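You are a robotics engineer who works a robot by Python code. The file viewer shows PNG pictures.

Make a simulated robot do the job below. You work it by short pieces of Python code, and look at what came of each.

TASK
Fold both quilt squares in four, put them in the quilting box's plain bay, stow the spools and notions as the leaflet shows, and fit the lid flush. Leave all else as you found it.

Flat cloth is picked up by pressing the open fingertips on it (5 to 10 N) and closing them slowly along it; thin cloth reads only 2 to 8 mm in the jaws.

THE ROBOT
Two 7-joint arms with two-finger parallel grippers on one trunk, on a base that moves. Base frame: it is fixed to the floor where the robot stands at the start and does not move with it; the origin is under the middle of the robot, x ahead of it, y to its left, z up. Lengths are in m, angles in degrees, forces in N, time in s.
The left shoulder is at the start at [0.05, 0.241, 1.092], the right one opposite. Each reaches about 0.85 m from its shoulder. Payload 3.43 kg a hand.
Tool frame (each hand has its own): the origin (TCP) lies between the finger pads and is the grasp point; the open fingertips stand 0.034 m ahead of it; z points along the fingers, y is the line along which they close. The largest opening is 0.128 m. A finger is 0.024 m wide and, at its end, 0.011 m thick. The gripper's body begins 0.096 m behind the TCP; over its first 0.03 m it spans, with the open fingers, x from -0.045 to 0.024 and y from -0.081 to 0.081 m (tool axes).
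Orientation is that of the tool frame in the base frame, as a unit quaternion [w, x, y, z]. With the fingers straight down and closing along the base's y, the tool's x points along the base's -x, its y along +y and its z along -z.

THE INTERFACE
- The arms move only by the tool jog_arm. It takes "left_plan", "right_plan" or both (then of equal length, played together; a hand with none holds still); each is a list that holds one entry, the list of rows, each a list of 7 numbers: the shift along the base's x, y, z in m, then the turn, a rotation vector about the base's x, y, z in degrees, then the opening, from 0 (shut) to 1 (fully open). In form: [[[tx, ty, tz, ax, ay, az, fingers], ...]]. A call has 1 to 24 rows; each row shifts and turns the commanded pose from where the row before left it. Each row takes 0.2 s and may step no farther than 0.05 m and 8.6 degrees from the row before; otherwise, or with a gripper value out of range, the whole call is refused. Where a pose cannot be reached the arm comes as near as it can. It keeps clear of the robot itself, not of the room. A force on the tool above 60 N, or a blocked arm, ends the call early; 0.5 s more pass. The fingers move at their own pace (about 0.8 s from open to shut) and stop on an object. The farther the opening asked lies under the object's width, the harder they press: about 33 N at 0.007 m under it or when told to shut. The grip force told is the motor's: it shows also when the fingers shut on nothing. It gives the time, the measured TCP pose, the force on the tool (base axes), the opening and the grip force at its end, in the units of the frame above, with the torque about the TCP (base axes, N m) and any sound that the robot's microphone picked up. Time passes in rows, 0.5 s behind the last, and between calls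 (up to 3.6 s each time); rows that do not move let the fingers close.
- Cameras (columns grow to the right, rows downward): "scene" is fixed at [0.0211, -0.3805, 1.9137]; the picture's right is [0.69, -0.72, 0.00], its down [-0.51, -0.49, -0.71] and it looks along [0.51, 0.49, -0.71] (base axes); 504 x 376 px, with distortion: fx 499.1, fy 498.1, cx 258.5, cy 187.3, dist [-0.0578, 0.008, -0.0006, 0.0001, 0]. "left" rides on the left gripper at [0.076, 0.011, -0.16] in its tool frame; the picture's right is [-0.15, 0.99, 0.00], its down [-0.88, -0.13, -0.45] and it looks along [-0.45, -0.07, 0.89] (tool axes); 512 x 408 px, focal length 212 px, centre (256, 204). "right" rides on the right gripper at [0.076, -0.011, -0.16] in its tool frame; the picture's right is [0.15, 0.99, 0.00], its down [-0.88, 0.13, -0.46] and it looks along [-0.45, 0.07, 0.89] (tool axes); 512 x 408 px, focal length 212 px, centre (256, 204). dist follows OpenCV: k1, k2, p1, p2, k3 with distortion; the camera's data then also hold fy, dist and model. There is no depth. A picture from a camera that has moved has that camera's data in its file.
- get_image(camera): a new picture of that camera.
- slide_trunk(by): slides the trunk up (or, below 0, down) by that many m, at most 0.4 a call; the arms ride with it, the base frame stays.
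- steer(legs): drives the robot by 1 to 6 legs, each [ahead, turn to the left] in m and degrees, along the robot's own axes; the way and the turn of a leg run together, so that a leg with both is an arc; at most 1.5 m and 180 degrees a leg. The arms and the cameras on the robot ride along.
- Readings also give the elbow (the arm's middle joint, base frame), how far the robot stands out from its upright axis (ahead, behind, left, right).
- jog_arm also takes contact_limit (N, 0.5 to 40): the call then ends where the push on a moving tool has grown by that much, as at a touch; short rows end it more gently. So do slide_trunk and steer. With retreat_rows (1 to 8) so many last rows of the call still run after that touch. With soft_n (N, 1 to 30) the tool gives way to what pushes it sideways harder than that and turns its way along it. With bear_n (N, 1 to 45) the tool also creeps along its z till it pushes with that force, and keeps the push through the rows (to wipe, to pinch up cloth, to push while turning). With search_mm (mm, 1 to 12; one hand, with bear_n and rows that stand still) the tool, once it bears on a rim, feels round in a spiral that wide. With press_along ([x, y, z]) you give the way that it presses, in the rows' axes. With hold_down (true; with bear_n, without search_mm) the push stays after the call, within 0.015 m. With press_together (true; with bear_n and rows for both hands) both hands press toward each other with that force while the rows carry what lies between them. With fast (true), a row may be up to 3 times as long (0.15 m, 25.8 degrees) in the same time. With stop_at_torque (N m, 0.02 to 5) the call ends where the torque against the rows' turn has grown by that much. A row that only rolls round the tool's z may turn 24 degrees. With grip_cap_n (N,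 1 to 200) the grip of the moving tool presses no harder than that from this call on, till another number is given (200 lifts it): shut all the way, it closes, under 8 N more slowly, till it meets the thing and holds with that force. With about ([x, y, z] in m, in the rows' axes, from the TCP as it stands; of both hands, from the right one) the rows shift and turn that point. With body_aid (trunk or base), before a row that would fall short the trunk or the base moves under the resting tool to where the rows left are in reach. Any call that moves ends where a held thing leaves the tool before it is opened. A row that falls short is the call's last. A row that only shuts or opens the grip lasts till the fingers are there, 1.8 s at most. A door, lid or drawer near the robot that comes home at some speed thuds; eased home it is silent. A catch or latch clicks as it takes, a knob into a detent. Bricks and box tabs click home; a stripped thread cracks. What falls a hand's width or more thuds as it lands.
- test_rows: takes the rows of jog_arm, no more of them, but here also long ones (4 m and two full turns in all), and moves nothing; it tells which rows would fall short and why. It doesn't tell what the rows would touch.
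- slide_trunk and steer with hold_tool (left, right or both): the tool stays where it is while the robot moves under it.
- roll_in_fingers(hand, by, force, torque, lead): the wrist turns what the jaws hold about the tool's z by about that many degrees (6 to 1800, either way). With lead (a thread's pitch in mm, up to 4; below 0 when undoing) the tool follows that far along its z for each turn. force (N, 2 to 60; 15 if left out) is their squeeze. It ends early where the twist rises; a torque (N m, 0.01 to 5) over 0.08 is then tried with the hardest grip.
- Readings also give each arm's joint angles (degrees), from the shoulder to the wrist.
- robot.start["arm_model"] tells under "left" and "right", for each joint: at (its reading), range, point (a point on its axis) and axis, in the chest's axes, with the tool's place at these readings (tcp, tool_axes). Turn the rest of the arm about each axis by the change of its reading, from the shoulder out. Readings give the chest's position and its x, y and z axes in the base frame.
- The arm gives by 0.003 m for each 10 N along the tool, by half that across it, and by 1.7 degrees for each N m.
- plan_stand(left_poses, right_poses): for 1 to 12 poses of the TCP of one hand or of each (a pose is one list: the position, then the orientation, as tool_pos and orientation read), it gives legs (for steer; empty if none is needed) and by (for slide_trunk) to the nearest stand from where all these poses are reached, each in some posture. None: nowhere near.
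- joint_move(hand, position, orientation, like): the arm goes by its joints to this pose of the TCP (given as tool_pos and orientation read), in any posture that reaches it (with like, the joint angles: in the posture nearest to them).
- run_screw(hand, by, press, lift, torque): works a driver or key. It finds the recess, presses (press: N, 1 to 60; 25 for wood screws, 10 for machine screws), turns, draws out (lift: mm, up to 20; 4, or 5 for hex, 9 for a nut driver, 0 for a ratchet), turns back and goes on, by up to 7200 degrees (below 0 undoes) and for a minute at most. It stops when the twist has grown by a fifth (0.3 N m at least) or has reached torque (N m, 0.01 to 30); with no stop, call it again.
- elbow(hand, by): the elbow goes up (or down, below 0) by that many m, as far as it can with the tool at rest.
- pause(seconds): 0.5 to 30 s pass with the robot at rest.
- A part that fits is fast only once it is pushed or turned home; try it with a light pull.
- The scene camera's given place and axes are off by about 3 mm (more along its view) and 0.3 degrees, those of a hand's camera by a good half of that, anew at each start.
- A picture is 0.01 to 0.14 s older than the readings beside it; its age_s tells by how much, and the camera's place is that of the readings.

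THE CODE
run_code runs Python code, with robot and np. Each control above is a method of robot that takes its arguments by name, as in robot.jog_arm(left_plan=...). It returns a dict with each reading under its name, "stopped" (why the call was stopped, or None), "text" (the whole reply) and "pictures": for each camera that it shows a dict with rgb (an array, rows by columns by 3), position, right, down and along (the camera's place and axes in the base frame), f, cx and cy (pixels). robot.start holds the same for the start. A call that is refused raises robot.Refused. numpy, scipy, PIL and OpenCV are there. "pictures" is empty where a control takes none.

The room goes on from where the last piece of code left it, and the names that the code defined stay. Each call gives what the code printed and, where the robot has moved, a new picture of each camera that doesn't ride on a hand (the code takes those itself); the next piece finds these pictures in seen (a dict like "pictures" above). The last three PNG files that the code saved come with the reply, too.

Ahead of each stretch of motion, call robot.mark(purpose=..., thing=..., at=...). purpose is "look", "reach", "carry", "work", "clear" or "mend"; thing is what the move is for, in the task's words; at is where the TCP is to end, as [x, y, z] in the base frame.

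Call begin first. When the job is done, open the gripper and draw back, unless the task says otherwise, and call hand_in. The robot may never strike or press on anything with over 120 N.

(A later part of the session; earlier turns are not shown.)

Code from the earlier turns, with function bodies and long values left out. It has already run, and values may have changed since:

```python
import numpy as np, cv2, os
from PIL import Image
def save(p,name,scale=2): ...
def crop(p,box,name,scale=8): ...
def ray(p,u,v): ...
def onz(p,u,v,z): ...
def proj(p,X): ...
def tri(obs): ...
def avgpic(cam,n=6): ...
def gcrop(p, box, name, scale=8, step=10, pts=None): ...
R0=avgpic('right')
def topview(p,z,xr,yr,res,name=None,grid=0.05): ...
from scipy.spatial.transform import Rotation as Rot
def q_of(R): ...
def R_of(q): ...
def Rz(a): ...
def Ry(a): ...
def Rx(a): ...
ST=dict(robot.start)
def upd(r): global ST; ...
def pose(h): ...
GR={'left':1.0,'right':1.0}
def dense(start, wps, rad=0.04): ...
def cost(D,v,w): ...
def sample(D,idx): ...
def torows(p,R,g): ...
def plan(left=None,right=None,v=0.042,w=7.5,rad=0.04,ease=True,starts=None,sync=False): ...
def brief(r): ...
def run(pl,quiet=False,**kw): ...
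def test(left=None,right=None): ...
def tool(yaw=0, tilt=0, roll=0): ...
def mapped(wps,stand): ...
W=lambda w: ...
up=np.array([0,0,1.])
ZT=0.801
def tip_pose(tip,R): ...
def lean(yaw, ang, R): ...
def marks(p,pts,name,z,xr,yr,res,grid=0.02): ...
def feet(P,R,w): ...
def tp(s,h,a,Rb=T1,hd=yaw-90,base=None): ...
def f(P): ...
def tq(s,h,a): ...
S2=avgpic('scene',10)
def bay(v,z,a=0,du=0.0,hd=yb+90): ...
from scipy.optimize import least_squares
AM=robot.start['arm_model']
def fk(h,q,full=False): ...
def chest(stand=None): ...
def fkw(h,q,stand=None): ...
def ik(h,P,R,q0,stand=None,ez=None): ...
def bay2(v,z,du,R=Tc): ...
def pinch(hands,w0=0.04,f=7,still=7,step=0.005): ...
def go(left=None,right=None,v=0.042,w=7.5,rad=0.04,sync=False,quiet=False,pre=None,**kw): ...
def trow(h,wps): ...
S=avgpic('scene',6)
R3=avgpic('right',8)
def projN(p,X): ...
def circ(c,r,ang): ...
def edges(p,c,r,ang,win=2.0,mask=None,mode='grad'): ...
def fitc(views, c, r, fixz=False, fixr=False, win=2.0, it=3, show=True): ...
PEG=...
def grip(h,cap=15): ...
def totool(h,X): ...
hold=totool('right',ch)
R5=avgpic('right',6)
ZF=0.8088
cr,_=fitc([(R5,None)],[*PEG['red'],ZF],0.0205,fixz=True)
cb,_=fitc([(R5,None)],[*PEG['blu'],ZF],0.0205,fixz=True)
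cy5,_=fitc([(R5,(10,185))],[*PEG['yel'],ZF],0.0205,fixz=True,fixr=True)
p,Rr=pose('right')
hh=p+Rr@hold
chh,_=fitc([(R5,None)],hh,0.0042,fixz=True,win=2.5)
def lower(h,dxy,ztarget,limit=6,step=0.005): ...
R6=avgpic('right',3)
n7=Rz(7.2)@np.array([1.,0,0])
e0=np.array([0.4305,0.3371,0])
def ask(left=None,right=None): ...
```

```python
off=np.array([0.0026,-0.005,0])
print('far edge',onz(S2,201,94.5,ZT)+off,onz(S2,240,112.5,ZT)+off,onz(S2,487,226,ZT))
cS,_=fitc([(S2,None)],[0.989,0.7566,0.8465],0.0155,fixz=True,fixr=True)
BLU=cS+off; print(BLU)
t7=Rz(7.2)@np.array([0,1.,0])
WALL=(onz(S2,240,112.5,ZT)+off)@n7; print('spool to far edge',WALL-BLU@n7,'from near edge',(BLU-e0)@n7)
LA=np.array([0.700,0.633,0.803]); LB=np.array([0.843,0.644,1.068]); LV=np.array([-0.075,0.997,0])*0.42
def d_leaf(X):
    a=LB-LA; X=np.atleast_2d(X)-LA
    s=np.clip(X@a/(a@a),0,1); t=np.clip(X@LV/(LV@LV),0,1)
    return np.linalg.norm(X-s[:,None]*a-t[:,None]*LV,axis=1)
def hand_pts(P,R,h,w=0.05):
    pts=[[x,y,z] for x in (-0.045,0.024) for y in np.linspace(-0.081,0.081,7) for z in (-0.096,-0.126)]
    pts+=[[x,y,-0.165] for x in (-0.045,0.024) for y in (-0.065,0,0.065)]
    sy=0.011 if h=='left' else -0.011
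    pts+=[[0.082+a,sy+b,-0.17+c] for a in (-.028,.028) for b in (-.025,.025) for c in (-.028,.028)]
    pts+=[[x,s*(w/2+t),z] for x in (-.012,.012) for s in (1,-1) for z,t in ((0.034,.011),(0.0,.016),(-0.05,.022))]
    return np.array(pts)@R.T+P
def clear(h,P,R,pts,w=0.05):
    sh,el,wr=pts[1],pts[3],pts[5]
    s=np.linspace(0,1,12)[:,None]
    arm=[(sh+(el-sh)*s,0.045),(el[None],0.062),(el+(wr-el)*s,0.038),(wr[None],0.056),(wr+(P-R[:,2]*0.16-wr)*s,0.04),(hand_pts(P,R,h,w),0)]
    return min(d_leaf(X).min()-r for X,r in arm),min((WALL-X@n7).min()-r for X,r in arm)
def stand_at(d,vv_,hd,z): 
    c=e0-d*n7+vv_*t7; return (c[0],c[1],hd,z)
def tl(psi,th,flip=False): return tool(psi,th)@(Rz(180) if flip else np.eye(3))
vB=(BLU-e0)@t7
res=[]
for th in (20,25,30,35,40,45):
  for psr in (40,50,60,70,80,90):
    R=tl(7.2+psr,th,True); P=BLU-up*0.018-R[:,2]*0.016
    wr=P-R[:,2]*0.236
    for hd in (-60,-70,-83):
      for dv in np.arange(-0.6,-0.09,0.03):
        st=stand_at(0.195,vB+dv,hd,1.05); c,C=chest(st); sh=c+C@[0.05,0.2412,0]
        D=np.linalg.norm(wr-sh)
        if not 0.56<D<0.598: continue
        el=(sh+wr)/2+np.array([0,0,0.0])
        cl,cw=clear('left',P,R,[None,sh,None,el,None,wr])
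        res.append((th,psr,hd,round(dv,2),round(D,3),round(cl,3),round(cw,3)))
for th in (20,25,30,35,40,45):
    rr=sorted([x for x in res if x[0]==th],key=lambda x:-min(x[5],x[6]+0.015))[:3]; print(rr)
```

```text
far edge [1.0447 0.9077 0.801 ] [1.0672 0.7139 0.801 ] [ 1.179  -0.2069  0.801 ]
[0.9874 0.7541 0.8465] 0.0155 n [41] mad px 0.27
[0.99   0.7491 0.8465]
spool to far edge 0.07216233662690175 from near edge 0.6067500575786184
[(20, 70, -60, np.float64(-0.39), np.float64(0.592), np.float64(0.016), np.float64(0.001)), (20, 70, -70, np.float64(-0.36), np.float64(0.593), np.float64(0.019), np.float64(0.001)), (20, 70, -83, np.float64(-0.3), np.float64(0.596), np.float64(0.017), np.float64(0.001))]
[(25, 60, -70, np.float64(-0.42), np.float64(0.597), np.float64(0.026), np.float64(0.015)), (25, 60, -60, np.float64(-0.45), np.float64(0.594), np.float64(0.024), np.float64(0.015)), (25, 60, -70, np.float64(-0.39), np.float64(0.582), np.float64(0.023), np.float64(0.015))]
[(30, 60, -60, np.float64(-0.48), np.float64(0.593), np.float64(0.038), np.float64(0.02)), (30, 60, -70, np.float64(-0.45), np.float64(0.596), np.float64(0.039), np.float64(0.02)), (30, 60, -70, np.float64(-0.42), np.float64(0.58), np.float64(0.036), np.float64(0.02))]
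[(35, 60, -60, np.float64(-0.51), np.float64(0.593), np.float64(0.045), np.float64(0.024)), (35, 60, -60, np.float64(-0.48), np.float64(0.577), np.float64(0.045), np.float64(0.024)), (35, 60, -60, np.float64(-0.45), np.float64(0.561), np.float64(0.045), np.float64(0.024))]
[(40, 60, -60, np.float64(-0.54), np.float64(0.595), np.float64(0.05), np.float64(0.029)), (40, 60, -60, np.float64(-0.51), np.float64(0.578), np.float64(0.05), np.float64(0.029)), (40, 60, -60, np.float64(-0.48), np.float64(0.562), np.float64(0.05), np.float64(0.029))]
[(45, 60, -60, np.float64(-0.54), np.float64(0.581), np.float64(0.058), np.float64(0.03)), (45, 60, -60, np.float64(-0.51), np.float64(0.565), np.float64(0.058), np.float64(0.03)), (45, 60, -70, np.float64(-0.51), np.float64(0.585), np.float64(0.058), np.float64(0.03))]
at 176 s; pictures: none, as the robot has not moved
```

```python
Lc=avgpic('left',3); Sc=avgpic('scene',3)
print(Lc['position'])
from PIL import ImageDraw
def overlay(p,name,scale,box=None):
    im=Image.fromarray(p['rgb'].astype(np.uint8)).resize((p['rgb'].shape[1]*scale,p['rgb'].shape[0]*scale),Image.BICUBIC); d=ImageDraw.Draw(im)
    c=np.array([*ST['robot x, y, heading'][:2],0])
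    for z,col in ((0.80,(255,0,0)),(0.70,(255,255,0))):
        X=circ(c+z*up,0.195,np.radians(np.arange(-130,131,3)))
        ok=(X-p['position'])@p['along']>0.05
        q=(projN(p,X[ok])+0.5)*scale; d.line([tuple(a) for a in q],fill=col)
    if box: im=im.crop([b*scale for b in box])
    im.save(name)
overlay(Lc,'l.png',2); overlay(Sc,'s.png',6,(0,170,170,376))
for hd in (-20,-35,-50):
    c=np.array([0.245,0.232,0]); C=Rz(hd)
    print(hd,end=' '); ask(left=[(c+C@[0.64,0.30,0.86],tool(hd))],right=[(c+C@[0.64,-0.30,0.86],tool(hd))])
```

```text
[0.4893 1.166  0.9955]
-20 stand 0.285 0.019 -9 by 0.0  d=0.185
-35 stand 0.863 -0.447 6 by 0.0  d=-0.331
-50 stand 0.210 0.011 -54 by 0.0  d=0.259
at 176 s; pictures: scene, l.png, s.png
```

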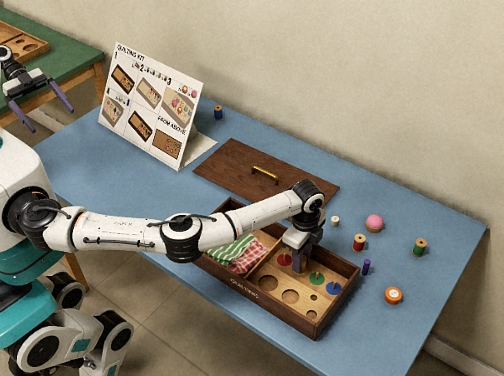

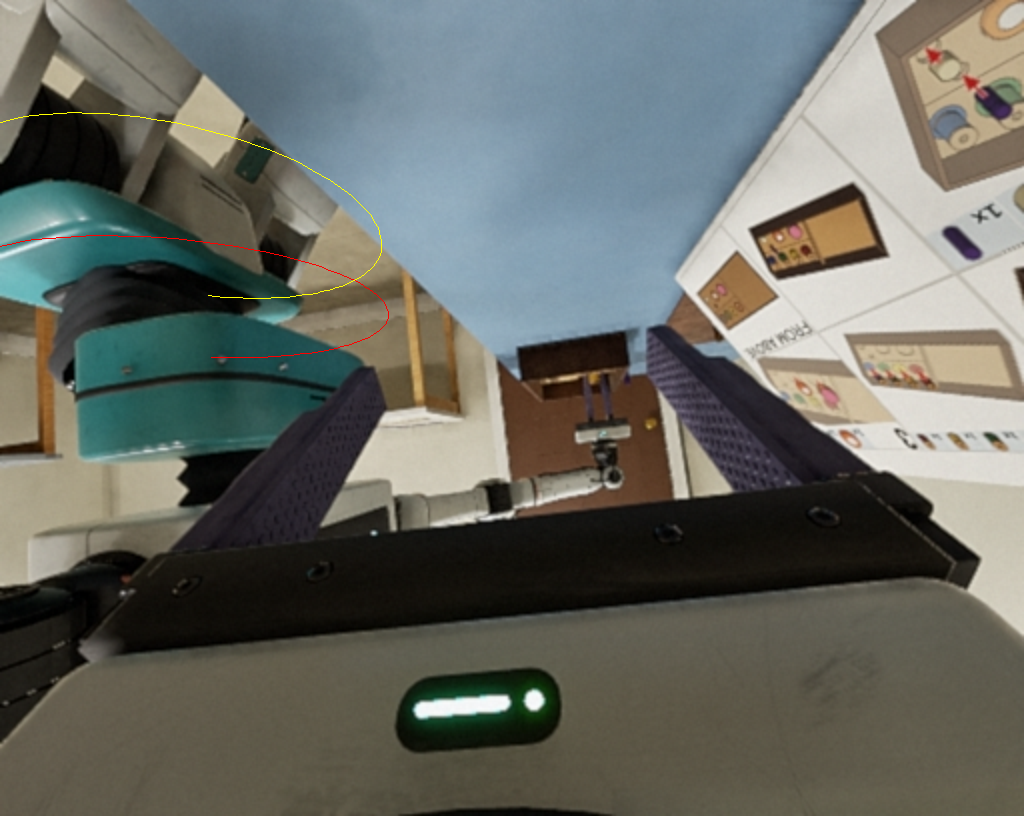

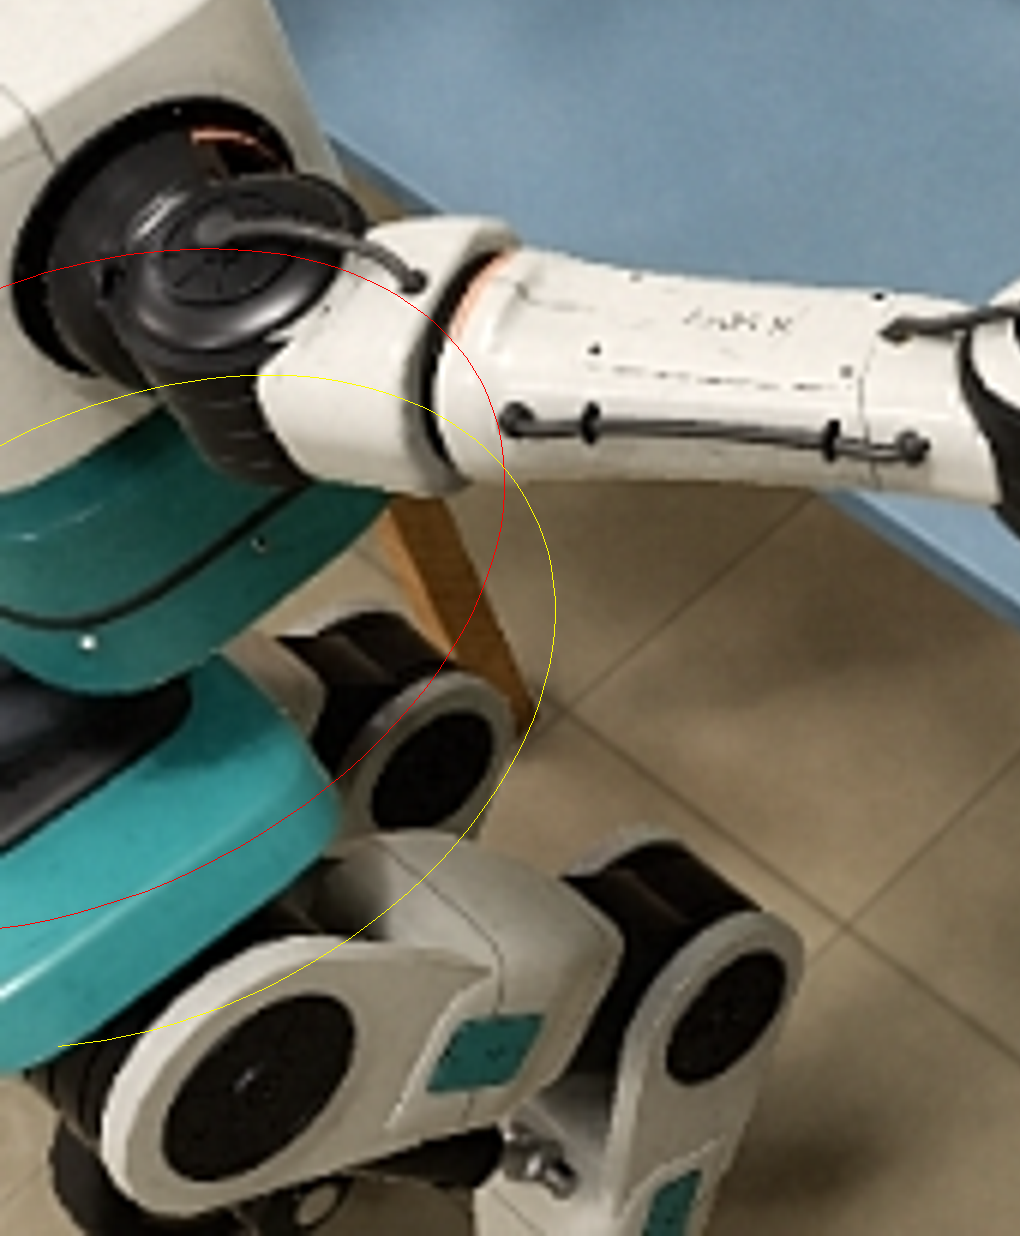

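```python
c,C=chest(); c0=c*[1,1,0]
X,e=tri([(Lc,148.5,153.5),(Sc,55,306)]); print('hip corner',C.T@(X-c0),e)
def mirror(p):
    q=dict(p); M=C@np.diag([1,-1,1])@C.T
    q['position']=c0+M@(p['position']-c0)
    for k in ('right','down','along'): q[k]=M@p[k]
    return q
Lm=mirror(Lc)
for nm,a,b in (('hip corner',(45,103),(54,305)),('hip motor',(8,75),(43,351)),('waist screw',(63,185),(14.7,277))):
    X,e=tri([(Lm,*a),(Sc,*b)]); print(nm,C.T@(X-c0),e)
# table apron seen in the start picture of the left camera
print('silhouette hip',[C.T@(onz(Sc,uu,vv_,0.76)-c0) for uu,vv_ in ((56,308),(40,327),(20,340),(0,349),(48,291))])
```

```text
hip corner [-0.     -0.1581  0.7353] [0.0035, 0.0035]
hip corner [ 0.0054 -0.1465  0.7349] [0.0071, 0.0071]
hip motor [-0.0838 -0.1565  0.6478] [0.0253, 0.0253]
waist screw [-0.0309 -0.094   0.8676] [0.0099, 0.0099]
silhouette hip [array([-0.0042, -0.186 ,  0.7599]), array([-0.0654, -0.1999,  0.76  ]), array([-0.1201, -0.1907,  0.76  ]), array([-0.1668, -0.1722,  0.76  ]), array([ 0.0152, -0.124 ,  0.76  ])]
at 176 s; pictures: none, as the robot has not moved
```

```python
SB=(0.235,0.235,-77.8)
PSI=7.2+57; TH=36
Rb=tl(PSI,TH,True); Pb=BLU-up*0.018-Rb[:,2]*0.014
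def rf(x,y,z,yaw,tilt=0,stand=None):
    sx,sy,sh=stand or ST['robot x, y, heading']
    return np.array([sx,sy,0])+Rz(sh)@[x,y,z],tool(sh+yaw,tilt)
lp=rf(0.33,0.36,1.02,-75)
path=[(np.array([0.80,0.20,1.0]),tl(30,15,True),W(.06)),(np.array([0.92,0.50,0.95]),tl(58,32,True),W(.055)),(Pb-Rb[:,2]*0.05-Rz(PSI)@[0.03,0,0],Rb,W(.055)),(Pb,Rb,W(.05))]
test(left=[(*lp,1.0)]+mapped(path,SB))
q=np.array(ST['left_joint angles'])
q,e,ea,pts=ik('left',*lp,q); print(q.round(0))
D=dense((*rf(0.33,0.36,1.02,-75,stand=SB),1.0),path)
ps,Rs,gs=sample(D,np.linspace(0,len(D[0])-1,21))
for p_,R_ in zip(ps,Rs.as_matrix()):
    q,e,ea,pts=ik('left',p_,R_,q,stand=(*SB,1.092)); print(p_,q.round(0),round(e,4),pts[3],np.round(clear('left',p_,R_,pts),3))
```

```text
left hand would fall short: row 2, 3, 4, 5 (row 2: joint 1, 6 at its end (1 is at the shoulder); short by 0.197 m and 11.0 degrees; another posture of the arm reaches the last pose; with body_aid the robot looks for a place from which the rows are in reach)
[ 115.   78.  -85.  118.  110. -113.  -30.]
[ 0.6566 -0.0115  1.02  ] [ 115.   78.  -84.  119.  110. -114.  -30.] 0.0 [0.7895 0.2269 1.1297] [0.363 0.275]
[0.6852 0.0307 1.016 ] [ 160.   85. -129.  123.  110. -115.  -35.] 0.0 [0.7872 0.2756 1.1299] [0.316 0.271]
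[0.7138 0.0729 1.012 ] [ 170.   80. -145.  122.  109. -115.  -36.] 0.0357 [0.7837 0.2745 1.1525] [0.322 0.274]
[0.7424 0.1151 1.008 ] [ 168.   78. -147.  124.  106. -115.  -34.] 0.0796 [0.7823 0.2697 1.1614] [0.328 0.276]
[0.771  0.1573 1.004 ] [ 162.   77. -147.  124.  102. -115.  -33.] 0.124 [0.7829 0.2608 1.1623] [0.337 0.277]
[0.7979 0.2005 0.9993] [ 153.   81. -147.  115.   93. -115.  -42.] 0.1666 [0.7878 0.2609 1.1367] [0.331 0.253]
[0.8236 0.2591 0.9901] [ 143.   87. -147.   84.   81. -115.  -70.] 0.1983 [0.7895 0.2746 1.1022] [0.313 0.205]
[0.8476 0.319  0.9802] [ 150.   79. -147.    2.   75. -115. -144.] 0.1672 [0.7872 0.2523 1.1437] [ 0.279 -0.017]
[0.8715 0.3788 0.9702] [ 170.   81. -147.    2.   48. -115. -143.] 0.1303 [0.7848 0.2756 1.1459] [ 0.227 -0.018]
[0.8955 0.4386 0.9602] [  90.   41.   76.  113.  -84.  -77. -205.] 0.0 [0.7424 0.0689 1.0952] [0.176 0.158]
[0.9179 0.4984 0.9486] [  89.   50.   80.  104.  -82.  -71. -200.] 0.0 [0.7649 0.1105 1.0919] [0.127 0.129]
[0.9279 0.5366 0.9364] [  89.   56.   83.   99.  -80.  -67. -199.] 0.0 [0.7769 0.1418 1.0915] [0.094 0.115]
[0.936  0.5741 0.9225] [  89.   62.   86.   93.  -80.  -63. -199.] 0.0 [0.7854 0.1738 1.0911] [0.065 0.102]
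[0.9441 0.6117 0.9086] [  89.   69.   89.   85.  -80.  -59. -197.] 0.0 [0.7905 0.2078 1.0909] [0.045 0.089]
[0.9522 0.6492 0.8947] [  89.   75.   91.   77.  -82.  -55. -194.] 0.0 [0.7918 0.244  1.0908] [0.038 0.075]
[0.9615 0.6858 0.8791] [  90.   83.   94.   67.  -86.  -50. -190.] 0.0 [0.7885 0.2829 1.0907] [0.043 0.061]
[0.966  0.6982 0.8718] [  91.   86.   95.   63.  -88.  -49. -188.] 0.0 [0.7857 0.2989 1.0903] [0.039 0.055]
[0.9708 0.7093 0.8643] [  92.   89.   97.   58.  -91.  -47. -186.] 0.0 [0.7821 0.3146 1.0895] [0.035 0.048]
[0.976  0.7201 0.8561] [  93.   92.   97.   53.  -95.  -46. -183.] 0.0 [0.7772 0.3314 1.088 ] [0.034 0.042]
[0.9812 0.7309 0.848 ] [  95.   95.   98.   47.  -99.  -45. -179.] 0.0 [0.7708 0.3495 1.0853] [0.035 0.035]
[0.9864 0.7417 0.8398] [  97.  100.   98.   39. -104.  -44. -174.] 0.0 [0.762  0.3697 1.0804] [0.039 0.029]
at 176 s; pictures: scene
```

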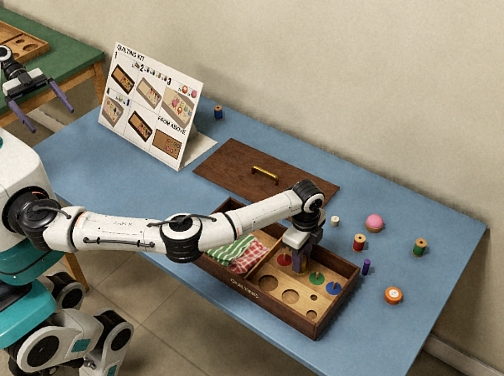

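```python
def ik2(h,P,R,q0,stand=None,wreg=0.01):
    lo,hi=np.array(AM[h]['range']).T
    def res(q):
        p,Q,pts=fkw(h,q,stand)
        return [*(p-P)*1000,*np.degrees(Rot.from_matrix(Q@R.T).as_rotvec())*3,*((q-q0)*wreg)]
    s=least_squares(res,np.clip(q0,lo+1e-3,hi-1e-3),bounds=(lo,hi),max_nfev=60)
    p,Q,pts=fkw(h,s.x,stand)
    return s.x,np.linalg.norm(p-P)+np.degrees(Rot.from_matrix(Q@R.T).magnitude())/1000,pts
rng=np.random.default_rng(0)
lo,hi=np.array(AM['left']['range']).T
for hd,vv_ in ((-45,-0.17),(-58,-0.13)):
  st=stand_at(0.2,vv_,hd,1.092); print('stand',np.round(st,3))
  for flip in (True,False):
    Rb=tl(PSI,TH,flip); Pb=BLU-up*0.018-Rb[:,2]*0.014
    sols=[]
    for k in range(40):
        q0=rng.uniform(lo,hi); q0[3]=40
        q,e,pts=ik2('left',Pb,Rb,q0,st,0.002)
        if e<0.001: sols.append((q,pts))
    sols.sort(key=lambda s:s[0][2])
    print(' flip',flip)
    for q,pts in sols[::max(1,len(sols)//9)]: print('   ',q.round(0),pts[3].round(3),np.round(clear('left',Pb,Rb,pts),3))
```

```text
stand [  0.253   0.143 -45.      1.092]
 flip True
    [ 155.  111. -120.   45.   27.  -73. -131.] [0.646 0.51  1.003] [0.023 0.029]
    [  95.  102. -108.   45. -113.   59.   62.] [0.643 0.529 1.082] [0.015 0.029]
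    [ -58.  114.  -62.   45. -161.  -31. -153.] [0.734 0.414 1.142] [0.039 0.029]
    [ -31.   70.   60.   45. -148.   72.   51.] [0.644 0.515 1.012] [0.021 0.029]
    [ -39.   72.   60.   45.   38.  -70. -127.] [0.641 0.521 1.023] [0.019 0.029]
    [ -19.   68.   61.   45. -159.   74.   46.] [0.65  0.503 0.994] [0.026 0.029]
    [ -66.   76.   64.   45. -123.   64.   60.] [0.64  0.529 1.06 ] [0.015 0.029]
    [ 25.  59.  75.  45. 153.  73.  23.] [0.701 0.428 0.967] [0.039 0.029]
    [  44.   58.   84.   45.  -48.  -67. -165.] [0.726 0.397 0.985] [0.039 0.029]
    [  66.   57.   95.   45.  -75.  -56. -172.] [0.748 0.374 1.03 ] [0.039 0.029]
    [  87.   59.  105.   45. -102.  -45. -172.] [0.754 0.375 1.079] [0.039 0.029]
    [ 122.   66.  118.   45. -162.  -31. -153.] [0.734 0.414 1.143] [0.039 0.029]
    [148.  71. 120.  45. -27.  32.  49.] [0.708 0.453 1.157] [0.035 0.029]
 flip False
    [ 153.  111. -120.   45.   28.  -73.   49.] [0.646 0.511 1.005] [0.023 0.02 ]
    [  92.  102. -107.   44. -111.   59. -117.] [0.644 0.528 1.085] [0.015 0.02 ]
    [ 33. 101. -79.  45.  96. -47.  65.] [0.663 0.51  1.129] [0.02 0.02]
    [ -57.  114.  -62.   45. -164.  -31.   28.] [0.733 0.416 1.144] [0.039 0.02 ]
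    [-22.  68.  60.  45.  24. -73.  47.] [0.648 0.506 0.998] [0.025 0.02 ]
    [ -2.  64.  65.  45.   4. -76.  38.] [0.665 0.478 0.973] [0.035 0.02 ]
    [ 23.  60.  74.  45. -24. -73.  25.] [0.697 0.433 0.966] [0.039 0.02 ]
    [ 33.  59.  78.  45. -35. -71.  20.] [0.711 0.415 0.972] [0.039 0.02 ]
    [ 46.  57.  85.  45. -51. -66.  14.] [0.728 0.394 0.989] [0.039 0.02 ]
    [ 113.   64.  115.   45. -146.  -33.   21.] [0.742 0.402 1.132] [0.039 0.02 ]
stand [  0.248   0.183 -58.      1.092]
 flip True
    [  29.  111. -110.   50.  -47.   32.   57.] [0.704 0.468 1.169] [0.032 0.029]
    [  68.  117. -109.   50.  -91.   48.   67.] [0.66  0.518 1.131] [0.018 0.029]
    [  77.  118. -108.   50.   80.  -52. -114.] [0.652 0.525 1.116] [0.016 0.029]
    [  99.  121. -102.   50.   58.  -63. -119.] [0.639 0.534 1.064] [0.014 0.029]
    [-21. 106. -98.  50.  17.  27.  25.] [0.748 0.41  1.157] [0.039 0.029]
    [163.  73.  81.  50.  12.  27.  27.] [0.745 0.414 1.16 ] [0.039 0.029]
    [146.  74.  87.  50.  31.  29.  17.] [0.756 0.398 1.148] [0.039 0.029]
    [ -41.   57.   91.   50.   17.  -76. -137.] [0.656 0.497 0.977] [0.029 0.029]
    [   3.   60.  105.   50.  -28.  -74. -161.] [0.717 0.415 0.955] [0.039 0.029]
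    [ 60.  69. 110.  50. 102.  53.   2.] [0.772 0.359 1.04 ] [0.039 0.029]
 flip False
    [  45.  113. -111.   50.  114.  -37.   63.] [0.687 0.489 1.161] [0.027 0.02 ]
    [  36.  112. -111.   50.  -56.   34. -120.] [0.696 0.478 1.166] [0.03 0.02]
    [  26.  110. -110.   50.  -43.   31. -125.] [0.708 0.464 1.17 ] [0.033 0.02 ]
    [ -20.  107.  -98.   50. -164.  -27.   25.] [0.748 0.411 1.158] [0.039 0.02 ]
    [ 170.   73.   79.   50.    3.   27. -148.] [0.74  0.421 1.164] [0.039 0.02 ]
    [ -66.   58.   82.   50. -137.   69. -124.] [0.639 0.527 1.029] [0.017 0.02 ]
    [ 135.   74.   90.   50.   42.   31. -167.] [0.761 0.39  1.139] [0.039 0.02 ]
    [-37.  57.  92.  50.  13. -77.  41.] [0.66  0.491 0.971] [0.031 0.02 ]
    [ 31.  64. 110.  50. -54. -65.   8.] [0.752 0.376 0.988] [0.039 0.02 ]
    [ 41.  66. 111.  50. -63. -61.   5.] [0.761 0.366 1.006] [0.039 0.02 ]
at 176 s; pictures: none, as the robot has not moved
```

```python
def elbow_at(sh,wr,sw,side=1):
    a,b=0.3106,0.3007; D=np.linalg.norm(wr-sh); e=(wr-sh)/D
    x=(a*a-b*b+D*D)/(2*D); hh=np.sqrt(max(a*a-x*x,0))
    l=np.cross(up,e); l/=np.linalg.norm(l); m=np.cross(e,l)
    return sh+x*e+hh*(side*np.cos(sw)*l+np.sin(sw)*m)
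res=[]
for th in (36,40,44,48):
  for psr in (55,60,65,70):
    R=tl(7.2+psr,th,True); P=BLU-up*0.018-R[:,2]*0.014; wr=P-R[:,2]*0.236
    for hd in (-45,-60):
     for z in (0.99,1.092):
      for vv_ in np.arange(-0.30,-0.05,0.01):
        st=stand_at(0.2,vv_,hd,z); c,C=chest(st); sh=c+C@[0.05,0.2412,0]
        D=np.linalg.norm(wr-sh)
        if not 0.585<D<0.598: continue
        cc=np.min([clear('left',P,R,[None,sh,None,elbow_at(sh,wr,sw),None,wr]) for sw in (-0.4,0,0.5)],0)
        res.append((th,psr,hd,z,round(float(vv_),2),round(float(D),3),round(float(cc[0]),3),round(float(cc[1]),3)))
for th in (36,40,44,48):
    for x in sorted([x for x in res if x[0]==th],key=lambda x:-min(x[6],x[7]+0.012))[:4]: print(x)
```

```text
(36, 60, -60, 0.99, -0.17, 0.596, 0.039, 0.025)
(36, 60, -60, 1.092, -0.17, 0.597, 0.037, 0.025)
(36, 60, -60, 0.99, -0.16, 0.59, 0.035, 0.025)
(36, 60, -45, 0.99, -0.2, 0.596, 0.034, 0.025)
(40, 60, -45, 0.99, -0.22, 0.594, 0.045, 0.028)
(40, 60, -45, 0.99, -0.21, 0.589, 0.041, 0.028)
(40, 60, -45, 1.092, -0.22, 0.598, 0.045, 0.028)
(40, 60, -45, 1.092, -0.21, 0.592, 0.041, 0.028)
(44, 55, -45, 0.99, -0.26, 0.598, 0.043, 0.03)
(44, 55, -45, 0.99, -0.25, 0.592, 0.043, 0.03)
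(44, 55, -45, 0.99, -0.24, 0.587, 0.043, 0.03)
(44, 55, -45, 1.092, -0.25, 0.598, 0.043, 0.03)
(48, 55, -45, 0.99, -0.27, 0.592, 0.049, 0.03)
(48, 55, -45, 0.99, -0.26, 0.586, 0.049, 0.03)
(48, 55, -45, 1.092, -0.26, 0.594, 0.049, 0.03)
(48, 55, -45, 1.092, -0.25, 0.588, 0.049, 0.03)
at 176 s; pictures: none, as the robot has not moved
```

```python
SB=(0.256,0.104,-45)
PSI=7.2+60; TH=40
Rb=tl(PSI,TH,True); Pb=BLU-up*0.018-Rb[:,2]*0.014
lp=rf(0.38,0.36,1.0,-80)
path=[(np.array([0.87,0.40,0.97]),tl(50,25,True),W(.06)),(Pb-Rb[:,2]*0.05-Rz(PSI)@[0.04,0,0],Rb,W(.055)),(Pb,Rb,W(.05))]
back=[(Pb+0.05*up-Rz(PSI)@[0.06,0,0],Rb,0),(np.array([0.87,0.42,0.97]),tl(40,TH,True),0),(np.array([0.80,0.10,0.97]),tl(-60,TH,True),0)]
test(left=[(*lp,1.0)]+mapped(path+back,SB))
print(rf(0.38,0.36,1.0,-80,stand=SB)[0])
q=np.array(ST['left_joint angles'])
q,e,pts=ik2('left',*lp,q); print(q.round(0))
D=dense((*rf(0.38,0.36,1.0,-80,stand=SB),1.0),path+back)
ps,Rs,gs=sample(D,np.linspace(0,len(D[0])-1,25))
for p_,R_ in zip(ps,Rs.as_matrix()):
    q,e,pts=ik2('left',p_,R_,q,stand=(*SB,1.092)); print(p_.round(3),q.round(0),round(e,4),pts[3].round(3),np.round(clear('left',p_,R_,pts),3))
Rp=tl(7.3-80,TH,True)
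for hd in (-45,-20,7):
    q2,e,pts=ik2('left',np.array([*PEG['blu'],0.836])-Rp[:,2]*0.014,Rp,q,stand=(*SB[:2],hd,1.092)); print(hd,q2.round(0),round(e,4),pts[3].round(3))
```

```text
left hand would fall short: row 2, 3, 4, 5, 6, 7 (row 2: joint 1, 3, 6 at its end (1 is at the shoulder); short by 0.195 m and 16.0 degrees; another posture of the arm reaches the last pose; with body_aid the robot looks for a place from which the rows are in reach)
[0.7793 0.0899 1.    ]
[ 114.   72.  -91.  110.  105. -108.  -40.]
[0.779 0.09  1.   ] [ 114.   72.  -90.  111.  105. -108.  -39.] 0.0 [0.739 0.371 1.138] [0.238 0.263]
[0.802 0.167 0.993] [ 115.   83.  -90.  115.   98. -115.  -49.] 0.0 [0.715 0.418 1.117] [0.201 0.241]
[0.825 0.245 0.985] [  61.   95.  -38.  117.   91. -115.  -62.] 0.0 [0.676 0.463 1.114] [0.184 0.221]
[0.847 0.322 0.978] [  62.  109.  -48.  116.   87. -105.  -76.] 0.0 [0.622 0.5   1.145] [0.209 0.201]
[0.87  0.399 0.968] [ 63. 119. -57. 114.  80. -94. -87.] 0.0 [0.578 0.518 1.163] [0.21  0.181]
[0.892 0.468 0.947] [ 62. 122. -65. 107.  75. -86. -91.] 0.0 [0.565 0.522 1.168] [0.149 0.158]
[0.914 0.536 0.924] [ 62. 121. -73.  98.  70. -78. -93.] 0.0 [0.567 0.522 1.166] [0.091 0.129]
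[0.936 0.605 0.901] [ 61. 118. -80.  85.  68. -70. -95.] 0.0 [0.583 0.518 1.158] [0.052 0.097]
[0.959 0.672 0.876] [ 61. 112. -86.  68.  67. -61. -97.] 0.0 [0.612 0.507 1.14 ] [0.05  0.064]
[0.966 0.69  0.868] [  62.  109.  -89.   62.   69.  -58. -101.] 0.0 [0.622 0.502 1.132] [0.054 0.055]
[0.972 0.707 0.859] [  62.  106.  -91.   54.   73.  -55. -105.] 0.0 [0.634 0.496 1.123] [0.052 0.046]
[0.978 0.722 0.851] [  63.  103.  -94.   47.   76.  -53. -109.] 0.0 [0.646 0.489 1.114] [0.048 0.039]
[0.981 0.728 0.849] [  64.  102.  -96.   44.   78.  -52. -111.] 0.0 [0.651 0.485 1.11 ] [0.046 0.035]
[0.98  0.725 0.853] [  64.  103.  -94.   46.   77.  -53. -110.] 0.0 [0.647 0.488 1.113] [0.046 0.037]
[0.975 0.713 0.864] [  63.  106.  -91.   52.   73.  -55. -107.] 0.0 [0.636 0.495 1.121] [0.048 0.043]
[0.969 0.699 0.876] [  62.  109.  -88.   58.   70.  -59. -104.] 0.0 [0.625 0.501 1.13 ] [0.052 0.051]
[0.963 0.685 0.886] [  61.  111.  -85.   64.   68.  -61. -101.] 0.0 [0.615 0.505 1.138] [0.045 0.058]
[0.941 0.621 0.909] [ 61. 120. -81.  86.  64. -66. -95.] 0.0 [0.576 0.52  1.162] [0.041 0.09 ]
[0.917 0.555 0.929] [ 61. 125. -76. 102.  63. -71. -92.] 0.0 [0.549 0.525 1.176] [0.075 0.121]
[0.894 0.488 0.949] [ 61. 128. -71. 116.  63. -76. -90.] 0.0 [0.535 0.527 1.183] [0.132 0.153]
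[0.872 0.421 0.967] [ 61. 128. -64. 126.  65. -82. -87.] 0.0 [0.537 0.526 1.184] [0.19  0.185]
[0.853 0.342 0.97 ] [  65.  131.  -63.  137.   67.  -72. -101.] 0.0 [0.516 0.532 1.179] [0.238 0.223]
[0.835 0.261 0.97 ] [  69.  130.  -63.  142.   73.  -62. -120.] 0.0 [0.517 0.535 1.169] [0.288 0.247]
[0.818 0.181 0.97 ] [  70.  124.  -62.  141.   82.  -55. -142.] 0.0 [0.549 0.531 1.154] [0.258 0.267]
[0.8  0.1  0.97] [  71.  111.  -62.  135.   93.  -54. -166.] 0.0 [0.611 0.509 1.131] [0.207 0.284]
-45 [  92.   86. -110.  144.   51.  -47. -137.] 0.0079 [0.71  0.426 1.087]
-20 [  66.   46.  -77.  125.   56.  -59. -152.] 0.0 [0.655 0.439 1.003]
7 [  75.   12.  -85.   99.   70.  -54. -172.] 0.0 [0.565 0.431 1.013]
at 176 s; pictures: scene
```

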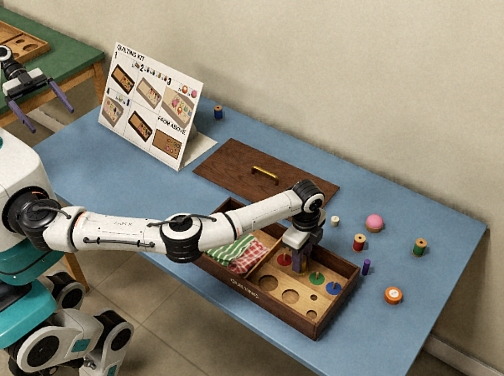

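```python
for psr in (-70,-76):
  Rp=tl(7.3+psr,TH,True)
  for hd in (0,7):
    for ez in (1.0,1.08,1.16,1.24):
        q2,e,ea,pts=ik('left',np.array([*PEG['blu'],0.836])-Rp[:,2]*0.014,Rp,np.array([90,15,-95,99,70,-54,-165.]),stand=(*SB[:2],hd,1.092),ez=ez); print(psr,hd,ez,q2.round(0),round(e,4),pts[3].round(3))
qa=np.array([114,72,-91,110,105,-108,-40.]); 
qb,e,pts=ik2('left',np.array([0.905,0.51,0.945]),tl(60,35,True),np.array([62,122,-65,107,75,-86,-91.]),stand=(*SB,1.092)); print(qb.round(0))
for s in np.linspace(0,1,7):
    p_,R_,pts=fkw('left',qa+(qb-qa)*s,(*SB,1.092)); print(p_.round(3),R_[:,2].round(2),pts[3].round(3),np.round(clear('left',p_,R_,pts),3),hand_pts(p_,R_,'left')[:,2].min().round(3))
```

```text
-70 0 1.0 [  72.   19.  -83.  110.   55.  -61. -150.] 0.0 [0.591 0.428 1.   ]
-70 0 1.08 [  88.   19. -100.  110.   59.  -47. -139.] 0.0 [0.606 0.425 1.08 ]
-70 0 1.16 [ 105.   13. -117.  110.   60.  -32. -125.] 0.0 [0.604 0.399 1.16 ]
-70 0 1.24 [ 121.    1. -134.  110.   45.  -15.  -94.] 0.0 [0.579 0.339 1.24 ]
-70 7 1.0 [  72.   11.  -84.  104.   58.  -59. -155.] 0.0 [0.563 0.424 1.   ]
-70 7 1.08 [  88.   10. -100.  104.   64.  -45. -145.] 0.0 [0.578 0.423 1.08 ]
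-70 7 1.16 [ 104.    5. -116.  104.   68.  -29. -134.] 0.0 [0.576 0.396 1.16 ]
-70 7 1.24 [ 121.   -7. -133.  104.   55.  -10. -103.] 0.0 [0.549 0.331 1.24 ]
-76 0 1.0 [  71.   20.  -82.  108.   61.  -58. -160.] 0.0 [0.589 0.433 1.   ]
-76 0 1.08 [  88.   20. -100.  108.   66.  -44. -150.] 0.0 [0.604 0.431 1.08 ]
-76 0 1.16 [ 105.   14. -118.  108.   69.  -28. -140.] 0.0 [0.603 0.405 1.16 ]
-76 0 1.24 [ 121.    2. -136.  108.   53.   -9. -107.] 0.0 [0.579 0.343 1.24 ]
-76 7 1.0 [  72.   12.  -83.  101.   64.  -57. -166.] 0.0 [0.562 0.428 1.   ]
-76 7 1.08 [  88.   11. -100.  101.   72.  -42. -158.] 0.0 [0.577 0.427 1.08 ]
-76 7 1.16 [ 104.    6. -117.  101.   80.  -25. -150.] 0.0 [0.575 0.4   1.16 ]
-76 7 1.24 [ 121.   -7. -135.  101.   88.   -4. -141.] 0.0 [0.549 0.333 1.24 ]
[ 60. 122. -68. 104.  69. -84. -87.]
[0.783 0.088 0.999] [-0.  0. -1.] [0.74  0.369 1.138] [0.24 0.26] 0.965
[0.819 0.123 0.96 ] [-0.   -0.03 -1.  ] [0.724 0.404 1.112] [0.208 0.221] 0.925
[0.851 0.176 0.926] [ 0.04 -0.03 -1.  ] [0.7   0.439 1.097] [0.185 0.191] 0.89
[0.878 0.247 0.9  ] [ 0.1   0.04 -0.99] [0.669 0.471 1.097] [0.177 0.168] 0.863
[0.896 0.331 0.891] [ 0.16  0.15 -0.97] [0.634 0.497 1.11 ] [0.188 0.155] 0.853
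[0.904 0.422 0.905] [ 0.23  0.31 -0.92] [0.6   0.514 1.135] [0.18  0.146] 0.866
[0.905 0.51  0.945] [ 0.29  0.5  -0.82] [0.567 0.52  1.171] [0.123 0.14 ] 0.91
at 176 s; pictures: none, as the robot has not moved
```

```python
P1,R1_=pose('right')
rp=rf(0.40,-0.27,1.0,-90)
lp=rf(0.38,0.36,1.0,-80)
robot.mark(purpose='clear',thing='yellow spool',at=list(rp[0]))
r=run({'right':[[0,0,0,0,0,0,W(.039)]]},quiet=True)
r=go(right=[(P1+0.085*up,R1_,W(.039)),(rp[0],rp[1],W(.06))],left=[(*lp,W(.06))],rad=0.03)
S=avgpic('scene',4); crop(S,(230,210,380,340),'s.png',7)
print(r['stands out'])
```

```text
Traceback (most recent call last):
  File "code71", line 7, in <module>
    r=go(right=[(P1+0.085*up,R1_,W(.039)),(rp[0],rp[1],W(.06))],left=[(*lp,W(.06))],rad=0.03)
  File "code52", line 8, in go
    t=robot.test_rows(**{h+'_plan':[trow(h,wps)] for h,wps in (('left',left),('right',right)) if wps is not None})
Refused: give rows for one hand, or as many for the one as for the other
at 178 s; pictures: scene
```

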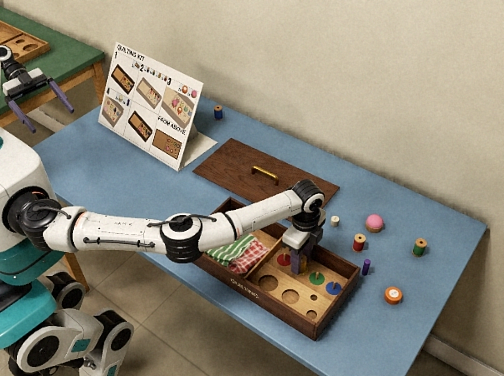

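```python
def go(left=None,right=None,v=0.042,w=7.5,rad=0.04,sync=False,quiet=False,pre=None,**kw):
    T={h:trow(h,wps) for h,wps in (('left',left),('right',right)) if wps is not None}
    n=max(len(x) for x in T.values())
    t=robot.test_rows(**{h+'_plan':[x+[[0,0,0,0,0,0,x[-1][6]]]*(n-len(x))] for h,x in T.items()})
    if 'every row' not in t['text']:
        print('NOT MOVED:',t['text']); raise RuntimeError('reach')
    st=None
    if pre is not None: st={h:(*pose(h),pre[-1]) for h in T}
    pl=plan(left=left,right=right,v=v,w=w,rad=rad,sync=sync,starts=st)
    if pre is not None: pl={h:[[0,0,0,0,0,0,g] for g in pre]+rows for h,rows in pl.items()}
    return run(pl,quiet=quiet,**kw)
print(ST['right_gripper_width'])
P1,R1_=pose('right')
r=go(right=[(P1+0.085*up,R1_,W(.039)),(rp[0],rp[1],W(.06))],left=[(*lp,W(.06))],rad=0.03)
S=avgpic('scene',4); crop(S,(230,210,380,340),'s.png',7)
print(r['stands out'])
```

```text
0.039
t=180.7 stopped=None
 left p=[0.4782, 1.0804, 1.0] F=[-0.6, -2.1, 1.6] w=0.0600 gf=0.0 j=[111.4, 72.3, -87.7, 110.3, 104.7, -108.6, -39.7] el=[0.234, 1.224, 1.135]
 right p=[0.5649, 0.457, 0.9986] F=[0.9, -1.6, -0.3] w=0.0600 gf=0.1 j=[114.5, 58.3, -92.9, 111.0, -71.5, 102.1, -35.4] el=[0.405, 0.212, 1.166]
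 left joints allow a turn about the tool's z of: [130.0, -210.0] | right joints allow a turn about the tool's z of: [210.0, -140.0]
[0.46, 0.28, 0.59, 0.56]
at 181 s; pictures: scene, s.png
```

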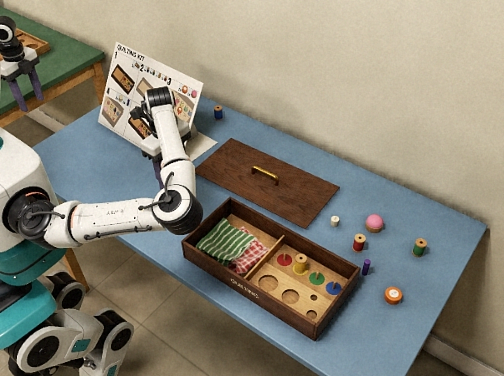

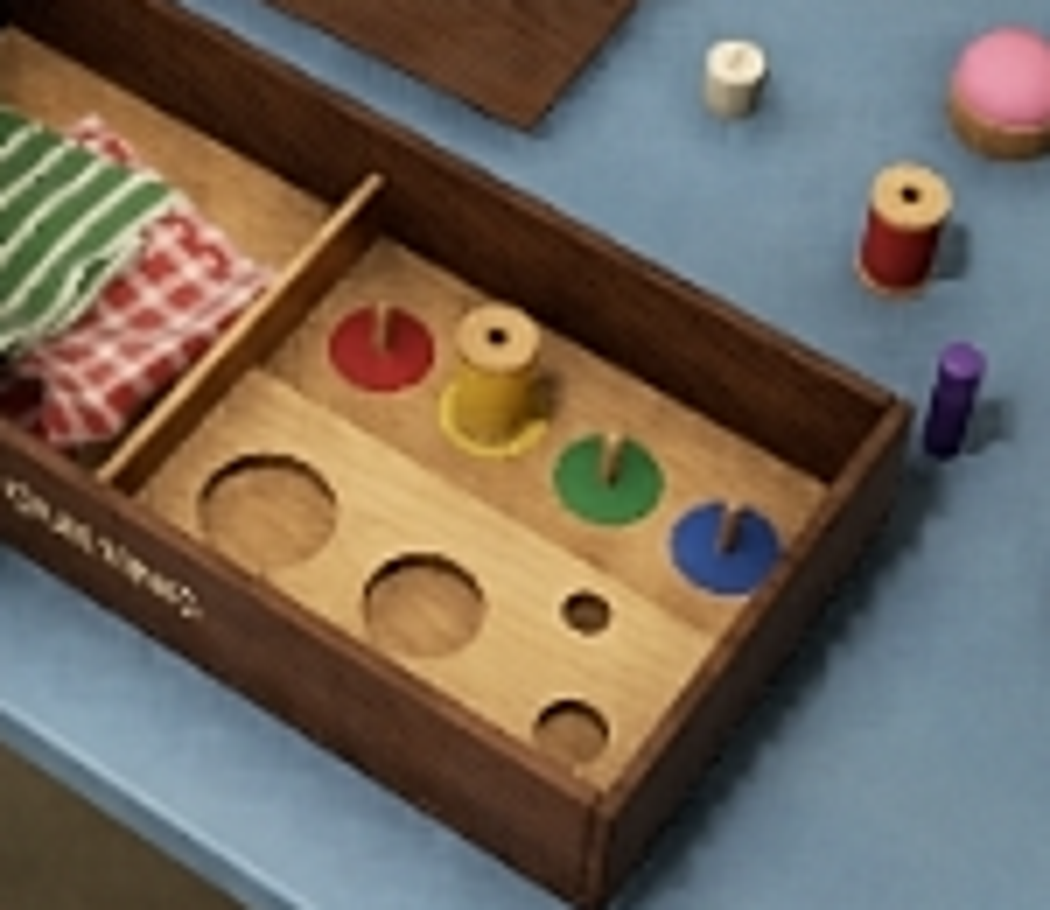

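```python
x,y,h=ST['robot x, y, heading']; tx,ty=0.250,0.101
hd=np.degrees(np.arctan2(ty-y,tx-x)); dist=np.hypot(tx-x,ty-y); print(hd,dist)
robot.mark(purpose='reach',thing='blue spool',at=[float(a) for a in Pb])
r=upd(robot.steer(legs=[[0,float(hd-h)],[float(dist),0],[0,float(-45-hd)]])); brief(r)
x,y,h=ST['robot x, y, heading']; print(x,y,h,'d',(e0-[x,y,0])@n7,'v',(np.array([x,y,0])-e0)@t7)
L7=avgpic('left',6); save(L7,'l.png')
```

```text
-79.15362164650693 0.5914663980311984
t=189.7 stopped=None
 left p=[0.7818, 0.0855, 1.0] F=[-1.1, 1.4, 2.5] w=0.0600 gf=0.0 j=[111.3, 72.3, -87.5, 110.5, 104.4, -108.6, -39.6] el=[0.739, 0.366, 1.134]
 right p=[0.3521, -0.3751, 0.9991] F=[0.2, 0.4, 0.5] w=0.0600 gf=0.0 j=[114.4, 58.4, -92.7, 111.0, -71.5, 102.2, -35.5] el=[0.061, -0.405, 1.166]
0.2555 0.0991 -44.6 d 0.203449382318338 v -0.21418998303909248
at 190 s; pictures: scene, l.png
```

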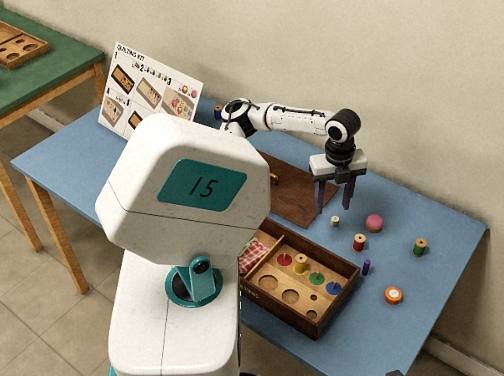

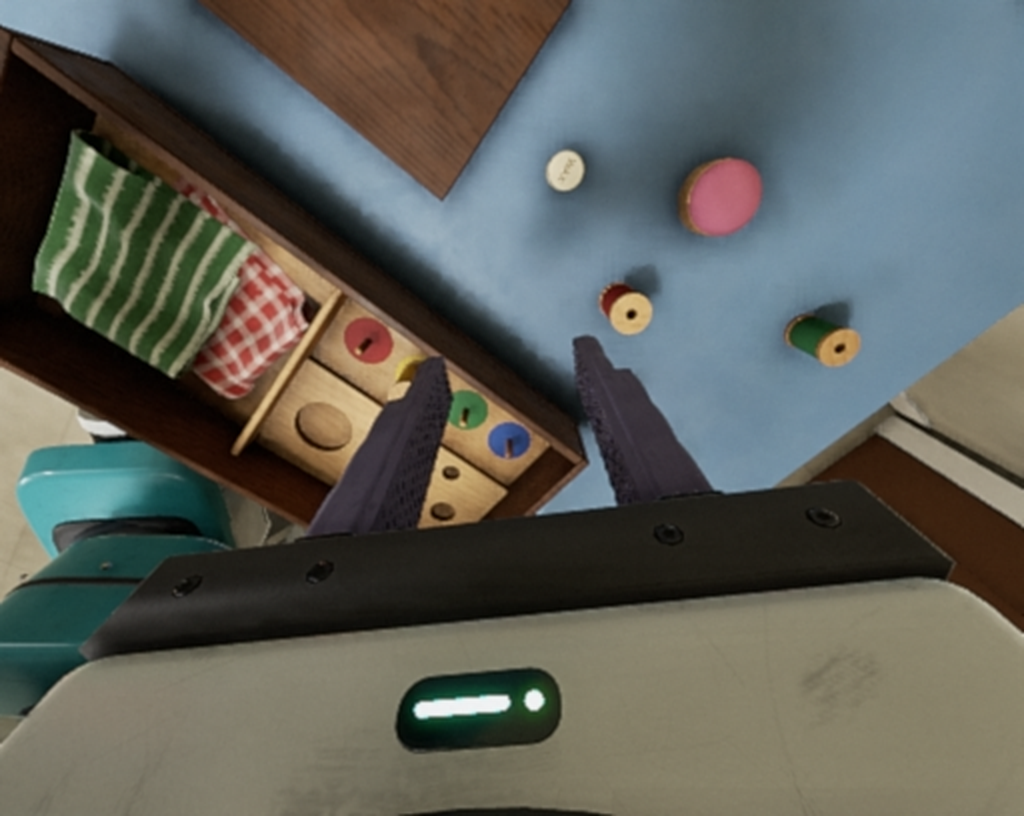

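```python
c,C=chest(); sh=c+C@[0.05,0.2412,0]; print('D',np.linalg.norm(Pb-Rb[:,2]*0.236-sh))
pre=Pb-Rb[:,2]*0.05-Rz(PSI)@[0.04,0,0]
def tt(h,wps):
    t=robot.test_rows(**{h+'_plan':[trow(h,wps)]}); print('  ',t['text'][:170]); return 'every row' in t['text']
for nm,mid in (('a',[(np.array([0.87,0.40,0.97]),tl(50,25,True),W(.06))]),
               ('low',[(np.array([0.83,0.20,0.91]),tl(50,0,True),W(.06)),(np.array([0.90,0.36,0.915]),tl(55,10,True),W(.06))]),
               ('far',[(np.array([0.93,0.20,0.93]),tl(50,15,True),W(.06)),(np.array([0.97,0.45,0.92]),tl(60,30,True),W(.06))]),
               ('lean',[(np.array([0.90,0.20,0.95]),tl(20,35,True),W(.06)),(np.array([0.95,0.45,0.93]),tl(45,40,True),W(.06))])):
    print(nm); tt('left',mid+[(pre,Rb,W(.055)),(Pb,Rb,W(.05))])
```

```text
D 0.5982110842971735
a
   left hand would fall short: row 1, 2, 3 (row 1: joint 1, 3, 6 at its end (1 is at the shoulder); short by 0.2 m and 16.0 degrees; another posture of the arm reaches the l
low
   every row is in reach
far
   every row is in reach
lean
   every row is in reach
at 190 s; pictures: scene
```

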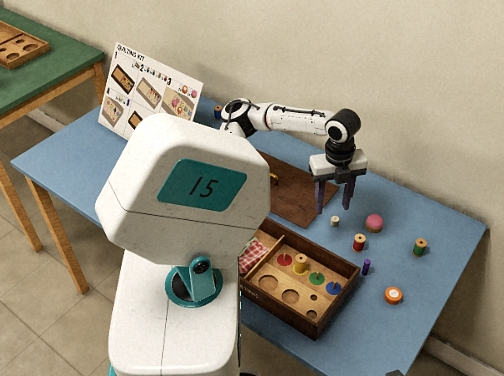

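```python
mid=[(np.array([0.885,0.22,0.935]),tl(56,14,True),W(.06)),(np.array([0.925,0.50,0.925]),tl(65,34,True),W(.06))]
pre0=Pb-Rb[:,2]*0.06-Rz(PSI)@[0.055,0,0]
ok=tt('left',mid+[(pre0,Rb,W(.055)),(Pb,Rb,W(.05))])
D=dense((*pose('left'),W(.06)),mid+[(pre0,Rb,W(.055))])
ps,Rs,gs=sample(D,np.linspace(0,len(D[0])-1,13))
for p_,R_ in zip(ps,Rs.as_matrix()):
    wr=p_-R_[:,2]*0.236
    print(p_.round(3),np.round(clear('left',p_,R_,[None,sh,None,elbow_at(sh,wr,0.2),None,wr]),3),hand_pts(p_,R_,'left')[:,2].min().round(3))
if ok:
    r=go(left=mid+[(pre0,Rb,W(.055))],v=0.036)
    print(np.round(clear('left',*pose('left'),fkw('left',ST['left_joint angles'])[2]),3))
    L8=avgpic('left',6); save(L8,'l.png')
```

```text
every row is in reach
[0.782 0.086 1.   ] [0.269 0.262] 0.966
[0.808 0.119 0.984] [0.255 0.238] 0.949
[0.833 0.153 0.968] [0.244 0.215] 0.932
[0.859 0.186 0.951] [0.234 0.191] 0.916
[0.88  0.221 0.938] [0.225 0.172] 0.902
[0.895 0.289 0.933] [0.217 0.159] 0.896
[0.905 0.359 0.93 ] [0.218 0.15 ] 0.894
[0.915 0.428 0.928] [0.2   0.134] 0.892
[0.925 0.498 0.923] [0.142 0.118] 0.888
[0.931 0.538 0.915] [0.107 0.107] 0.881
[0.938 0.577 0.905] [0.078 0.096] 0.871
[0.944 0.616 0.895] [0.058 0.086] 0.861
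[0.95  0.655 0.885] [0.043 0.075] 0.851
t=194.0 stopped=None
 left p=[0.9501, 0.6548, 0.8855] F=[-0.2, 1.6, 0.3] w=0.0549 gf=0.0 j=[101.2, 113.9, -99.2, 72.8, 47.0, -77.6, -104.8] el=[0.59, 0.515, 1.07]
 right p=[0.3521, -0.3752, 0.9989] F=[0.0, -0.6, 0.5] w=0.0600 gf=0.0 j=[114.2, 58.4, -92.7, 111.1, -71.6, 102.1, -35.5] el=[0.061, -0.406, 1.166]
 left joints allow a turn about the tool's z of: [70.0, -300.0]
[0.043 0.075]
at 194 s; pictures: scene, l.png
```

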